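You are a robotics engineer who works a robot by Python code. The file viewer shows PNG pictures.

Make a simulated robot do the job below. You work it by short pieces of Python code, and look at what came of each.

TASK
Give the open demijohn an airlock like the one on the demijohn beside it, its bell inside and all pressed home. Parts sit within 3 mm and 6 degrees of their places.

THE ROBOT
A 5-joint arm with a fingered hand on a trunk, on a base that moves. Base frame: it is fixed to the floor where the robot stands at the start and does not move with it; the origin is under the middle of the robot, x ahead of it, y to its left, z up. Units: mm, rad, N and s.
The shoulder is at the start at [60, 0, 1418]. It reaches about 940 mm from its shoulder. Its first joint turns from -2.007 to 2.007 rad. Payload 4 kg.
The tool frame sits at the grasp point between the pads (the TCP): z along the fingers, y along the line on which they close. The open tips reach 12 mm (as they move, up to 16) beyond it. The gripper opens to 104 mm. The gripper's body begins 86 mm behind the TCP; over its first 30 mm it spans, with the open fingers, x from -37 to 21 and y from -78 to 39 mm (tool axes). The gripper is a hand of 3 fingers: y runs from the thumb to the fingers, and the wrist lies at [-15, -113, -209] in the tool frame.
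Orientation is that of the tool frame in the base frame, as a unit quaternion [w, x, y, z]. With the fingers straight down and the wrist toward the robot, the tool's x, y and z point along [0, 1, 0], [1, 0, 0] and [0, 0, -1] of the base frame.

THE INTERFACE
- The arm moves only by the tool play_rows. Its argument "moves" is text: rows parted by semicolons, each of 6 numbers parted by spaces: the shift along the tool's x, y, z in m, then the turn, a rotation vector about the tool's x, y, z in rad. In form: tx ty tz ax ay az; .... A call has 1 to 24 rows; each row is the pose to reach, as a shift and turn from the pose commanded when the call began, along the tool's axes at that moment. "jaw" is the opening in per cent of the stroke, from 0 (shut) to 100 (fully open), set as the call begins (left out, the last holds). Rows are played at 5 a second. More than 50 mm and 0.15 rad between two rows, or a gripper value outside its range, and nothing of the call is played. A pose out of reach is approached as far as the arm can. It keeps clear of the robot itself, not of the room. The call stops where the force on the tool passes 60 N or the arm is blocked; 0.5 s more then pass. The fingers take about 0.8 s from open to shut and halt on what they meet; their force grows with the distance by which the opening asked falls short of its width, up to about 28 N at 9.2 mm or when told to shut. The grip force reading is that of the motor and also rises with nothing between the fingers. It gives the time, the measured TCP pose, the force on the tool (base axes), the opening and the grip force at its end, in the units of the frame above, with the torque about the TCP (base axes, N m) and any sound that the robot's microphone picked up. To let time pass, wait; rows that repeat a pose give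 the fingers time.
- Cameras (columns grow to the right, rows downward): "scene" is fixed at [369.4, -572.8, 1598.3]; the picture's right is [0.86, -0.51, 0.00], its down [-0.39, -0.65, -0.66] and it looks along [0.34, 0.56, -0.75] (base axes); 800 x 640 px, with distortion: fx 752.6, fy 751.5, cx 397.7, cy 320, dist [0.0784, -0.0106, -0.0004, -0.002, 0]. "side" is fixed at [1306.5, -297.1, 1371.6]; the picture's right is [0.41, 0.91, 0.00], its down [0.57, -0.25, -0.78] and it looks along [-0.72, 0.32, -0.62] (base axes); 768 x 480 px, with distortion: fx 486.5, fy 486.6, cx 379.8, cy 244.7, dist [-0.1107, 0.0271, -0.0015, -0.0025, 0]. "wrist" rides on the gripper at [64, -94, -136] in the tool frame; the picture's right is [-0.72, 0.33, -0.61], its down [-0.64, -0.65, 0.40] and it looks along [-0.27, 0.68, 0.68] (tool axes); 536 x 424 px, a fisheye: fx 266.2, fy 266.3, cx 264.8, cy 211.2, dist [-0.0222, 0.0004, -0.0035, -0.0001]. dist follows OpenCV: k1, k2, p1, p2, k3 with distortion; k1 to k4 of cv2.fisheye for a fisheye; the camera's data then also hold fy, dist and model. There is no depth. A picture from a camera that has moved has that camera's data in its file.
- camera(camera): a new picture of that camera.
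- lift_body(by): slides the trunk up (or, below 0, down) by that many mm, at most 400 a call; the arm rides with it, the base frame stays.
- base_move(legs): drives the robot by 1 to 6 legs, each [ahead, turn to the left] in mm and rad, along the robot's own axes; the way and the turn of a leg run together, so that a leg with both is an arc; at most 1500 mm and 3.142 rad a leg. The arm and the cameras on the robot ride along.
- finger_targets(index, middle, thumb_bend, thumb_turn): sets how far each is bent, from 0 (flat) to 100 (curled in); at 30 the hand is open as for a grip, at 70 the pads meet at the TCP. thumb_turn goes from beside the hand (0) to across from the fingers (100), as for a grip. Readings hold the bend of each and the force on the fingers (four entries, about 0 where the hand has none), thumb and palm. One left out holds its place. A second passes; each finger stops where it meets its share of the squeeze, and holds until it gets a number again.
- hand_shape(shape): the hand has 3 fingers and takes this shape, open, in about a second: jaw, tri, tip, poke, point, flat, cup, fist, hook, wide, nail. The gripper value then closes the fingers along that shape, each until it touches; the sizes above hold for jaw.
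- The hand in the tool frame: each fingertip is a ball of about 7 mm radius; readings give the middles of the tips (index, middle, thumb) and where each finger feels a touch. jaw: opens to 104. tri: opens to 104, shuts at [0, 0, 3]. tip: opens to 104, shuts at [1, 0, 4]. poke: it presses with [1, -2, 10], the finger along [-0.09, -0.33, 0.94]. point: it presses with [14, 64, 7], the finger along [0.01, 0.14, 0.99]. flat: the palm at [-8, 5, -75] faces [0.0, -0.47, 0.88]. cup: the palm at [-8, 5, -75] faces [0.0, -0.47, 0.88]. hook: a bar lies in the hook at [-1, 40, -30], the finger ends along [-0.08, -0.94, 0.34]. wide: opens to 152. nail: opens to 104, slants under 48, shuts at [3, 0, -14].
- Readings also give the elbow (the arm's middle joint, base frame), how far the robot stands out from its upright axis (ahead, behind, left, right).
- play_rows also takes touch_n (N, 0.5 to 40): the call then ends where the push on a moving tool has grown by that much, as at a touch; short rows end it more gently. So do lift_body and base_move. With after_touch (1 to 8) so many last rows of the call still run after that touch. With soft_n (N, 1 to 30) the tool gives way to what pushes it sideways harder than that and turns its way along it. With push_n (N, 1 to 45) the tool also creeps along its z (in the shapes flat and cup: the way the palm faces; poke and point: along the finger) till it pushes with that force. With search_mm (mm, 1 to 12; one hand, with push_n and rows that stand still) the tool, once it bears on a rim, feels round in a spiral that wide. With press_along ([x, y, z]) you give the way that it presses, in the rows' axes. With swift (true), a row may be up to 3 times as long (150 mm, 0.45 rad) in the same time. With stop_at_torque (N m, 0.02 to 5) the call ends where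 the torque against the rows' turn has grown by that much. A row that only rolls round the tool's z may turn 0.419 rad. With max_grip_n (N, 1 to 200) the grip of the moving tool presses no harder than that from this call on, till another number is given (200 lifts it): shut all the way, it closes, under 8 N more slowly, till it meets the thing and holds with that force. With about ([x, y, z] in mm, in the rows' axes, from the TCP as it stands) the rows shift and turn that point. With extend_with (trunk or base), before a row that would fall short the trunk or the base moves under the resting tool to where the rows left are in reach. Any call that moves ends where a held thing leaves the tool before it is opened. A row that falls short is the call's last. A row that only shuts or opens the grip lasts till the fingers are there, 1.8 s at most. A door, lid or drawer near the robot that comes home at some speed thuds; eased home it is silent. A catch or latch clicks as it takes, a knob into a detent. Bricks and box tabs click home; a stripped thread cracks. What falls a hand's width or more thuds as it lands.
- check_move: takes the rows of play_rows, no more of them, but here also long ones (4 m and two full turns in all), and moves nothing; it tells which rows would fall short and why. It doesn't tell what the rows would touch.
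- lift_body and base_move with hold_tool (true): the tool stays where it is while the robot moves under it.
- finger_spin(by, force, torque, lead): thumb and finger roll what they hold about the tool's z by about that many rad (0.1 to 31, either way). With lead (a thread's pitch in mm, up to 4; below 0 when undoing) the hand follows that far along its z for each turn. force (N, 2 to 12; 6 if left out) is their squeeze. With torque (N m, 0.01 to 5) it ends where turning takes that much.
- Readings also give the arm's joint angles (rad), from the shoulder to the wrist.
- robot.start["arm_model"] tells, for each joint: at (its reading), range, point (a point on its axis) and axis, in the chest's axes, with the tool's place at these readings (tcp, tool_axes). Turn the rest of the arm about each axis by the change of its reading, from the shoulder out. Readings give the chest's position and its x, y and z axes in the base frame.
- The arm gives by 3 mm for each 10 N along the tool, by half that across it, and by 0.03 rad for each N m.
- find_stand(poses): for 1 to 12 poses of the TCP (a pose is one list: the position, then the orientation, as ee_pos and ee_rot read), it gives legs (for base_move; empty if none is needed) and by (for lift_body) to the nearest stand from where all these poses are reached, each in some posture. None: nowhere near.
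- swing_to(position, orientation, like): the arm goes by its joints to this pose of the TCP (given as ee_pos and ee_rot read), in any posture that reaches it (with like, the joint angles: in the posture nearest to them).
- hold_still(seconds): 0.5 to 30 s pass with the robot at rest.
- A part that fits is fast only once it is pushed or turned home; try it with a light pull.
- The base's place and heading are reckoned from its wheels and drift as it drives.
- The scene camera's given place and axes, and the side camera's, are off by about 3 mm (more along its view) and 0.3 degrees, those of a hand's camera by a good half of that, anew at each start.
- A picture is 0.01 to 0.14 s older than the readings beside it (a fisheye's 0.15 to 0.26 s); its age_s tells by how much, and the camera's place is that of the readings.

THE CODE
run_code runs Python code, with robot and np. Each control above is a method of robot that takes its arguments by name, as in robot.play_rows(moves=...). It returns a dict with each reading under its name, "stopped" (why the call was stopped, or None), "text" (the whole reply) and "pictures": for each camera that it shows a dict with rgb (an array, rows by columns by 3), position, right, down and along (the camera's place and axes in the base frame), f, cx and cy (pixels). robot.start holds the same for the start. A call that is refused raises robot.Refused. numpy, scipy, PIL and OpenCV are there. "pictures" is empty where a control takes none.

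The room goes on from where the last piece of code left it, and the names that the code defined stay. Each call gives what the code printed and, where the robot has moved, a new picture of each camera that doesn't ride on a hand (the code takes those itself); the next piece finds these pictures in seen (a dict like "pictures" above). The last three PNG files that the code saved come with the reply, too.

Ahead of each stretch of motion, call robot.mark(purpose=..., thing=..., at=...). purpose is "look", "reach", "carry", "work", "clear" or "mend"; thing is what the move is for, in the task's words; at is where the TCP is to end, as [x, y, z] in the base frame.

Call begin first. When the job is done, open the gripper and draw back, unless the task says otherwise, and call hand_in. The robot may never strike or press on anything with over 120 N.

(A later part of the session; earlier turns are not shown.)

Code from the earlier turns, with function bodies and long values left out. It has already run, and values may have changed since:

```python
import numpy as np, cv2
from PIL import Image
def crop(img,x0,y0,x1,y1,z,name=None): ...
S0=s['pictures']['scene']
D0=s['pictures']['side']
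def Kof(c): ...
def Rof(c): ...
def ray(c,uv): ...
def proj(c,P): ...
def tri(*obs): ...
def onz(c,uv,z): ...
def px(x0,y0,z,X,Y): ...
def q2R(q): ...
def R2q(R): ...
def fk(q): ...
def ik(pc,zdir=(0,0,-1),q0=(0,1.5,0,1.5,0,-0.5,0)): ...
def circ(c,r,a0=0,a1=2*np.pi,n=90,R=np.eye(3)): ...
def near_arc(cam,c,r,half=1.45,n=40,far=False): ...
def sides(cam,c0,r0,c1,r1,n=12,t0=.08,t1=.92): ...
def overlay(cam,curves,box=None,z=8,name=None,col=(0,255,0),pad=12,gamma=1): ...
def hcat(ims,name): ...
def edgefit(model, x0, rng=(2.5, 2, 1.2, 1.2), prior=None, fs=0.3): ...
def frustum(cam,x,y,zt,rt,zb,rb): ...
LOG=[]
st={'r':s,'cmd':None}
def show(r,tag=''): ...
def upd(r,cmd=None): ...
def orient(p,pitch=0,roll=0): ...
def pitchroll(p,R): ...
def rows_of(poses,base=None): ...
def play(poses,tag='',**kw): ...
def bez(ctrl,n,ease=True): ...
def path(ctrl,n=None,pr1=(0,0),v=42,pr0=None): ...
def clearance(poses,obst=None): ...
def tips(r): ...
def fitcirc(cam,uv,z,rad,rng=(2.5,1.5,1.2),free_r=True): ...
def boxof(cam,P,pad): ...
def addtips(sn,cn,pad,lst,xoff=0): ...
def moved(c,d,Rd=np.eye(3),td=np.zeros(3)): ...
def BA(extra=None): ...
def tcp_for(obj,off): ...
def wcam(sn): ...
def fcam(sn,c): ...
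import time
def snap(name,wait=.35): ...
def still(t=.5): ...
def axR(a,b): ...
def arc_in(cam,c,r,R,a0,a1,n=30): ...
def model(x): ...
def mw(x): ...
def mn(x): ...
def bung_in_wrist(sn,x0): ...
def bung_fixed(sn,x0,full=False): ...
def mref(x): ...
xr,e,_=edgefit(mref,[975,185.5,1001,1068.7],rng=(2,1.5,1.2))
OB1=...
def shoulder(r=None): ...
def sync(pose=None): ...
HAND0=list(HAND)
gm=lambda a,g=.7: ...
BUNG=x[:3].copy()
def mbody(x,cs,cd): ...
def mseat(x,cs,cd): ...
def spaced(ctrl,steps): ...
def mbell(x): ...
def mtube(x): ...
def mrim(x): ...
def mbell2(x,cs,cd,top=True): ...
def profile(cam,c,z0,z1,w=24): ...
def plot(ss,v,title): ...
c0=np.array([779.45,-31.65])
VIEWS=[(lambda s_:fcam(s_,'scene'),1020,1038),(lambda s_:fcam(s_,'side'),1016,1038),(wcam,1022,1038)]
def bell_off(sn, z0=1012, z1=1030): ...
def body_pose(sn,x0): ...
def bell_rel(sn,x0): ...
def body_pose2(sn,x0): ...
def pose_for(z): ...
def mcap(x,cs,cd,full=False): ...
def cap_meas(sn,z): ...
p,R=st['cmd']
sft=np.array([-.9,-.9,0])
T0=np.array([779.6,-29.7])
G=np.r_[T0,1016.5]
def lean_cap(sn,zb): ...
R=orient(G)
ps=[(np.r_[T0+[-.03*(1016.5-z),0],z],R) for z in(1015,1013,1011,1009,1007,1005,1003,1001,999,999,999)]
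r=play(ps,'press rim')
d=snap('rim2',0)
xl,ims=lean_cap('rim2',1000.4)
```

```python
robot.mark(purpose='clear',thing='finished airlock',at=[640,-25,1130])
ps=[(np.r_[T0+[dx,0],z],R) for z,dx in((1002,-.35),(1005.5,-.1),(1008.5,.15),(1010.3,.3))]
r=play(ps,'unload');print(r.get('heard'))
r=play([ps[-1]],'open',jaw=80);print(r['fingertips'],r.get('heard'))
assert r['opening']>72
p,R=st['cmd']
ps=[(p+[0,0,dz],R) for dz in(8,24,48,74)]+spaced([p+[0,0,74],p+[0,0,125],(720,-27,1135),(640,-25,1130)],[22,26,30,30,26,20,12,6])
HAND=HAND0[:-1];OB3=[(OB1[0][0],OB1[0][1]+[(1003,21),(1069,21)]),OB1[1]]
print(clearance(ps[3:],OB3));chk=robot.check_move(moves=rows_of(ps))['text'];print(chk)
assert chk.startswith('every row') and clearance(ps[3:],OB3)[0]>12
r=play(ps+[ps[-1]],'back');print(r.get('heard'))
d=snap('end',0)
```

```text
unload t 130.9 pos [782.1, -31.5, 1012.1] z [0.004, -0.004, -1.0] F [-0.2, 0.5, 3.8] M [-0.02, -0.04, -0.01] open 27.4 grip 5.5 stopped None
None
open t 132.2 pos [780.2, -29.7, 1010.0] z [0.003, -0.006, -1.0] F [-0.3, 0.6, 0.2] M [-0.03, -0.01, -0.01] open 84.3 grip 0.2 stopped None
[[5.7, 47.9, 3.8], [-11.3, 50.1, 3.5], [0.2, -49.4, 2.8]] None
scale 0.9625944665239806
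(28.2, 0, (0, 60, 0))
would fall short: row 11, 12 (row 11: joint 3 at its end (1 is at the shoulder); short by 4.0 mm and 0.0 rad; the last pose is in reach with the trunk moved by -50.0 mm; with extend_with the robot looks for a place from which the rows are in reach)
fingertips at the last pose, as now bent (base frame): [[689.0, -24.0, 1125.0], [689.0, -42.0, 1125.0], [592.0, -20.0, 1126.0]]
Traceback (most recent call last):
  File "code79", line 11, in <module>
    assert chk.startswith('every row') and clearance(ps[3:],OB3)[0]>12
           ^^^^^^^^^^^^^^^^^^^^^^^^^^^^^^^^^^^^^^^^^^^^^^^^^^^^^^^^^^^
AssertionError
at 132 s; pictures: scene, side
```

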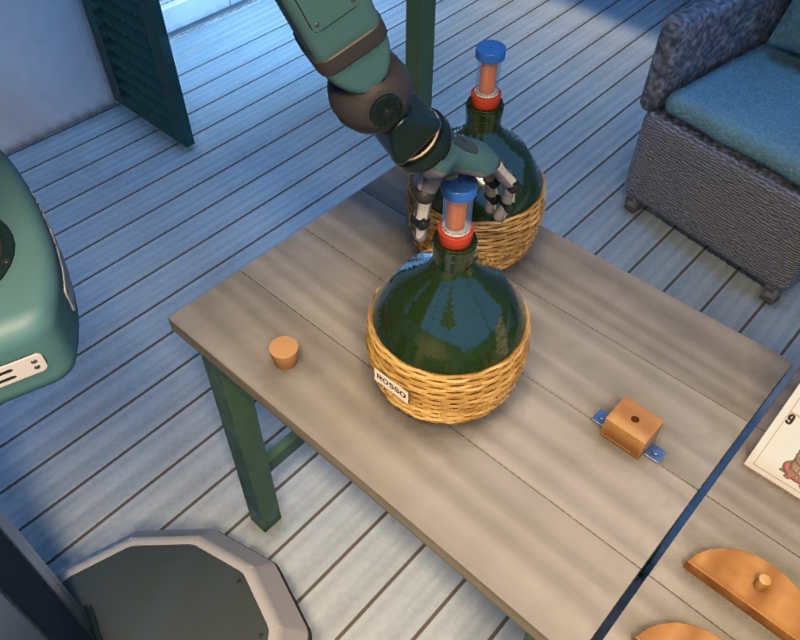

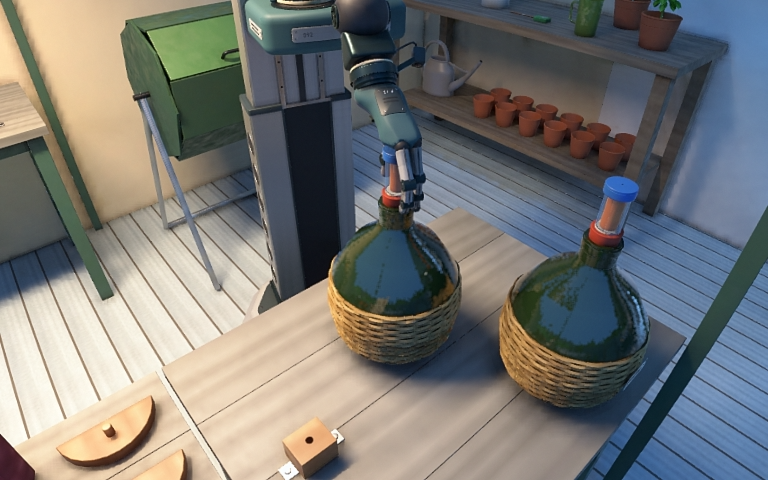

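```python
p,R=st['cmd'];E=(690,-26,1165)
ps=[(p+[0,0,dz],R) for dz in(8,24,48,74)]+spaced([p+[0,0,74],p+[0,0,125],(740,-28,1160),E],[24,26,26,22,17,11,6])
chk=robot.check_move(moves=rows_of(ps))['text'];print(chk,clearance(ps[3:],OB3))
assert chk.startswith('every row') and clearance(ps[3:],OB3)[0]>12
robot.mark(purpose='clear',thing='finished airlock',at=list(E))
r=play(ps+[ps[-1]],'back');print(r.get('heard'))
d=snap('end',0)
cs,cd=fcam('end','scene'),fcam('end','side')
def mfin(x):
    t=(x[0],x[1],x[2]);I=np.eye(3)
    return [(cs,arc_in(cs,t,21.7,I,1.45,2.1,12)),(cs,arc_in(cs,t,21.7,I,-2.1,-1.45,12)),(cd,arc_in(cd,t,21.7,I,-2.2,2.2,50)),(cs,circ((x[4],x[5],x[3]),20.5,n=50)),(cd,circ((x[4],x[5],x[3]),20.5,n=50))]
xf,e,_=edgefit(mfin,[779.45,-31.6,1000.8,1068.4,779.4,-31.7],rng=(2,1.5,1.2));print('mine: bung top',xf[:3],'cap top',xf[[4,5,3]],e)
print('model: bung top z',xr[2],'cap top z',xr[3])
body_pose('end',list(BUNG)+[0,0]);bell_off('end',1010,1022);bell_off('end',1016,1032)
rows=[plot(*profile(get('end'),c0,z0-2,z1-4)[:2],'end') for get,z0,z1 in VIEWS[:2]]
Image.fromarray(np.vstack(rows)).save('t6.png')
hcat([crop(gm(d['scene']['rgb'],.8),430,162,490,262,8),crop(gm(S0['rgb'],.8),462,32,516,122,9),crop(gm(d['side']['rgb'],.7),373,135,423,215,10),crop(gm(D0['rgb'],.7),578,170,644,258,9)],'c4.png')
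for n,a,b in(('scene',S0,d['scene']),('side',D0,d['side'])):
    g0=cv2.cvtColor(a['rgb'],cv2.COLOR_RGB2GRAY).astype(np.float32);g1=cv2.cvtColor(b['rgb'],cv2.COLOR_RGB2GRAY).astype(np.float32)
    for nm,bx_ in (dict(open_demijohn=(365,330,530,425),model_demijohn=(470,190,550,270),cork=(262,328,306,376)) if n=='scene' else dict(open_demijohn=(330,290,462,365),model_demijohn=(500,330,650,410))).items():
        x0,y0,x1,y1=bx_;print(n,nm,np.round(cv2.phaseCorrelate(g0[y0:y1,x0:x1].copy(),g1[y0:y1,x0:x1].copy())[0],2))
print([(r_['time'],r_['heard']) for r_ in LOG if r_.get('heard')]);time.sleep(.3);print('saved')
```

```text
scale 1.0176357382874932
every row is in reach
fingertips at the last pose, as now bent (base frame): [[739.0, -25.0, 1160.0], [739.0, -42.0, 1160.0], [641.0, -21.0, 1161.0]] (28.2, 0, (0, 60, 0))
back t 134.7 pos [689.9, -25.8, 1162.2] z [0.003, -0.003, -1.0] F [-0.8, -0.1, -0.7] M [0.04, 0.04, -0.02] open 84.2 grip 0.1 stopped None
None
mine: bung top [ 779.52  -31.52 1000.49] cap top [ 779.45  -31.96 1068.56] 0.12601500886268122
model: bung top z 1000.7903553180427 cap top z 1068.365320612406
end bung top [ 779.59  -31.54 1000.44] lean deg [-0.56 -0.36] 0.10047355274491294
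end z 1010 1022 views [-1.5  1.2] offset [-0.64  1.66] = 1.77
end z 1016 1032 views [-1.4  1.1] offset [-0.61  1.53] = 1.65
scene open_demijohn [-0.   -0.01]
scene model_demijohn [0.09 0.12]
scene cork [0.53 0.01]
side open_demijohn [0.51 0.52]
side model_demijohn [-0.05 -0.04]
[(24.6, 'snap'), (38.6, 'snap'), (67.7, 'pop'), (95.3, 'snap'), (116.7, 'snap, pop'), (129.9, 'snap')]
saved
at 135 s; pictures: scene, side, t6.png
```

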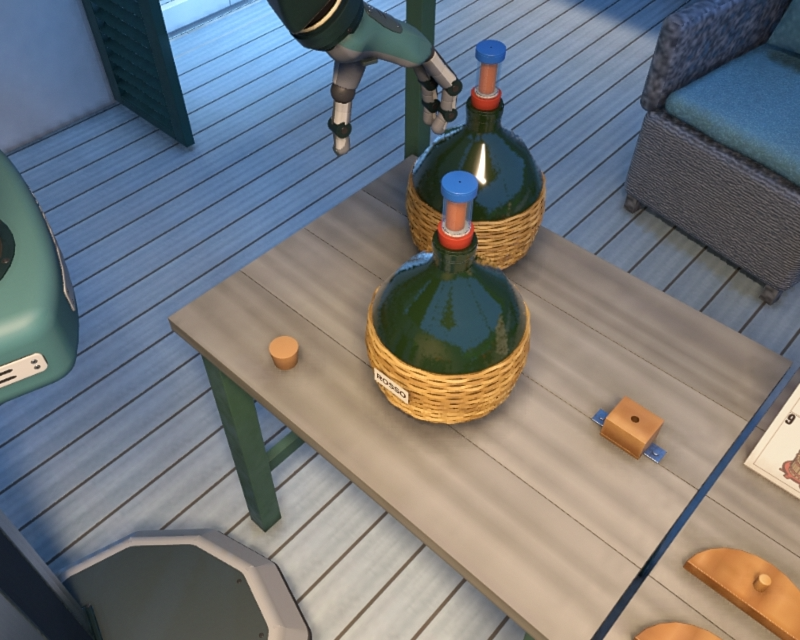

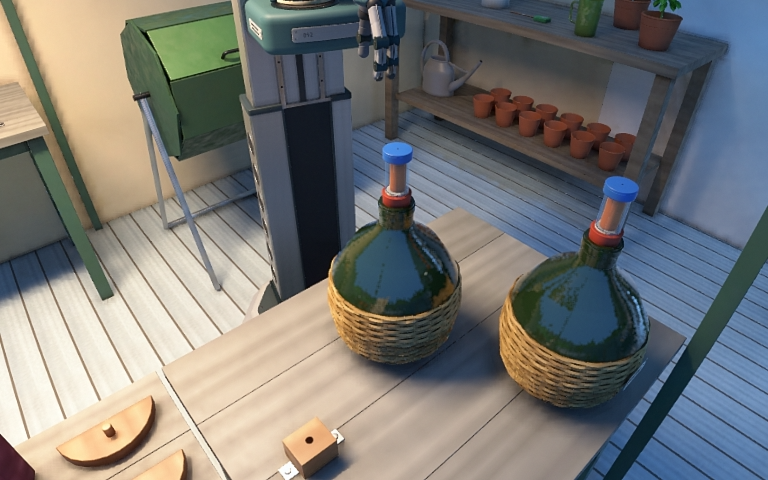

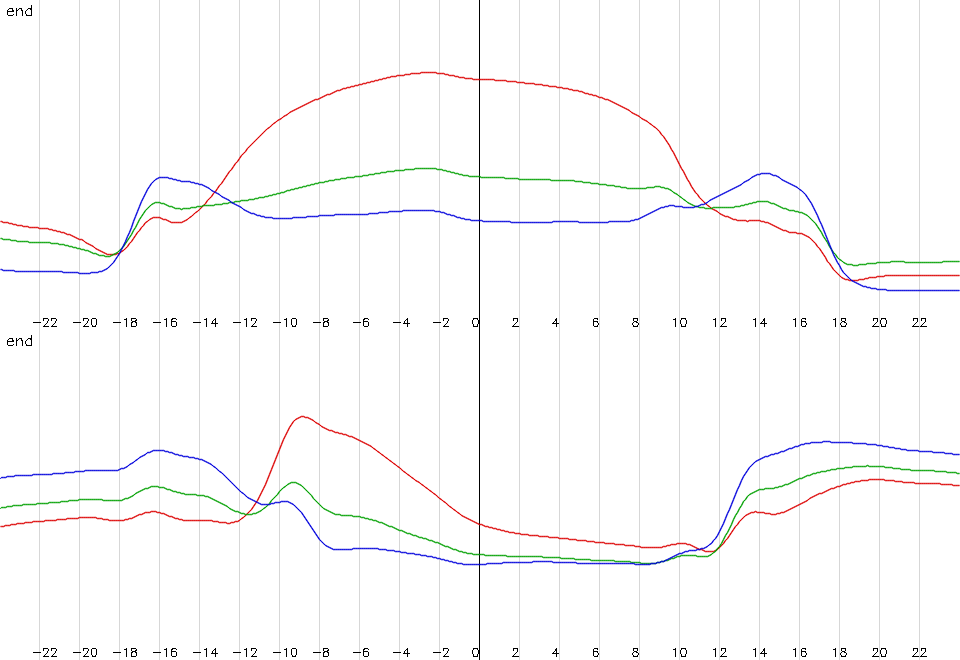

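View /workdir/runs/start0/c4.png

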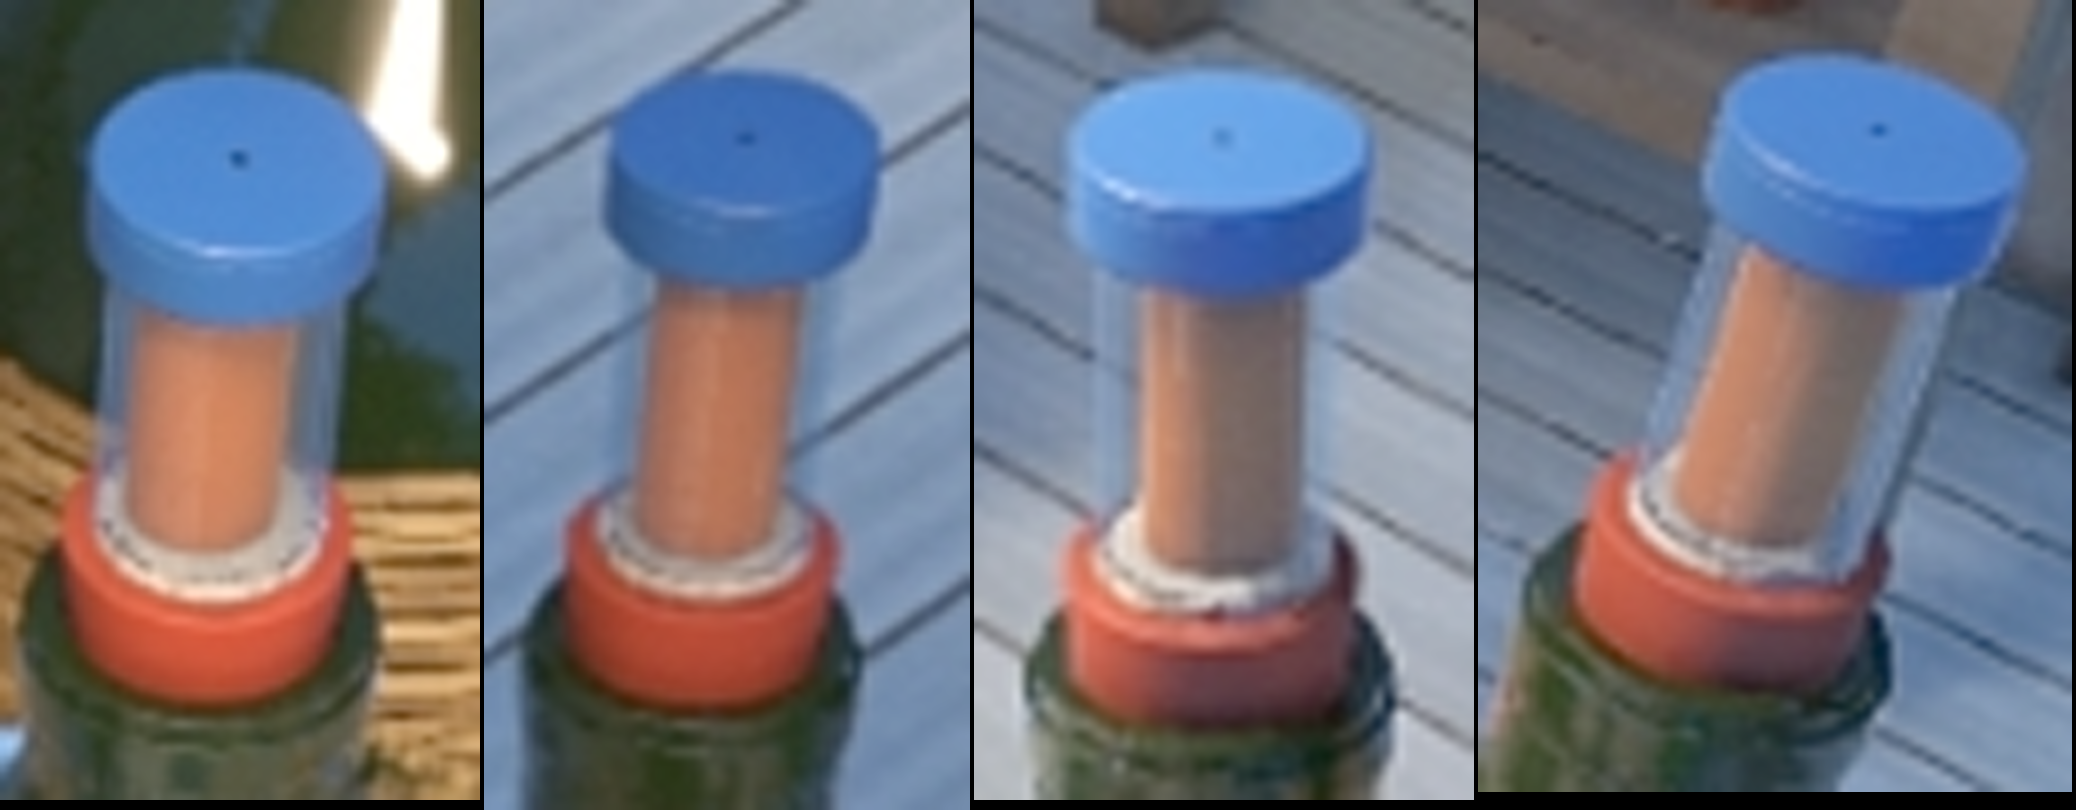

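Request:
hand_in()

```text
Handed in.
```

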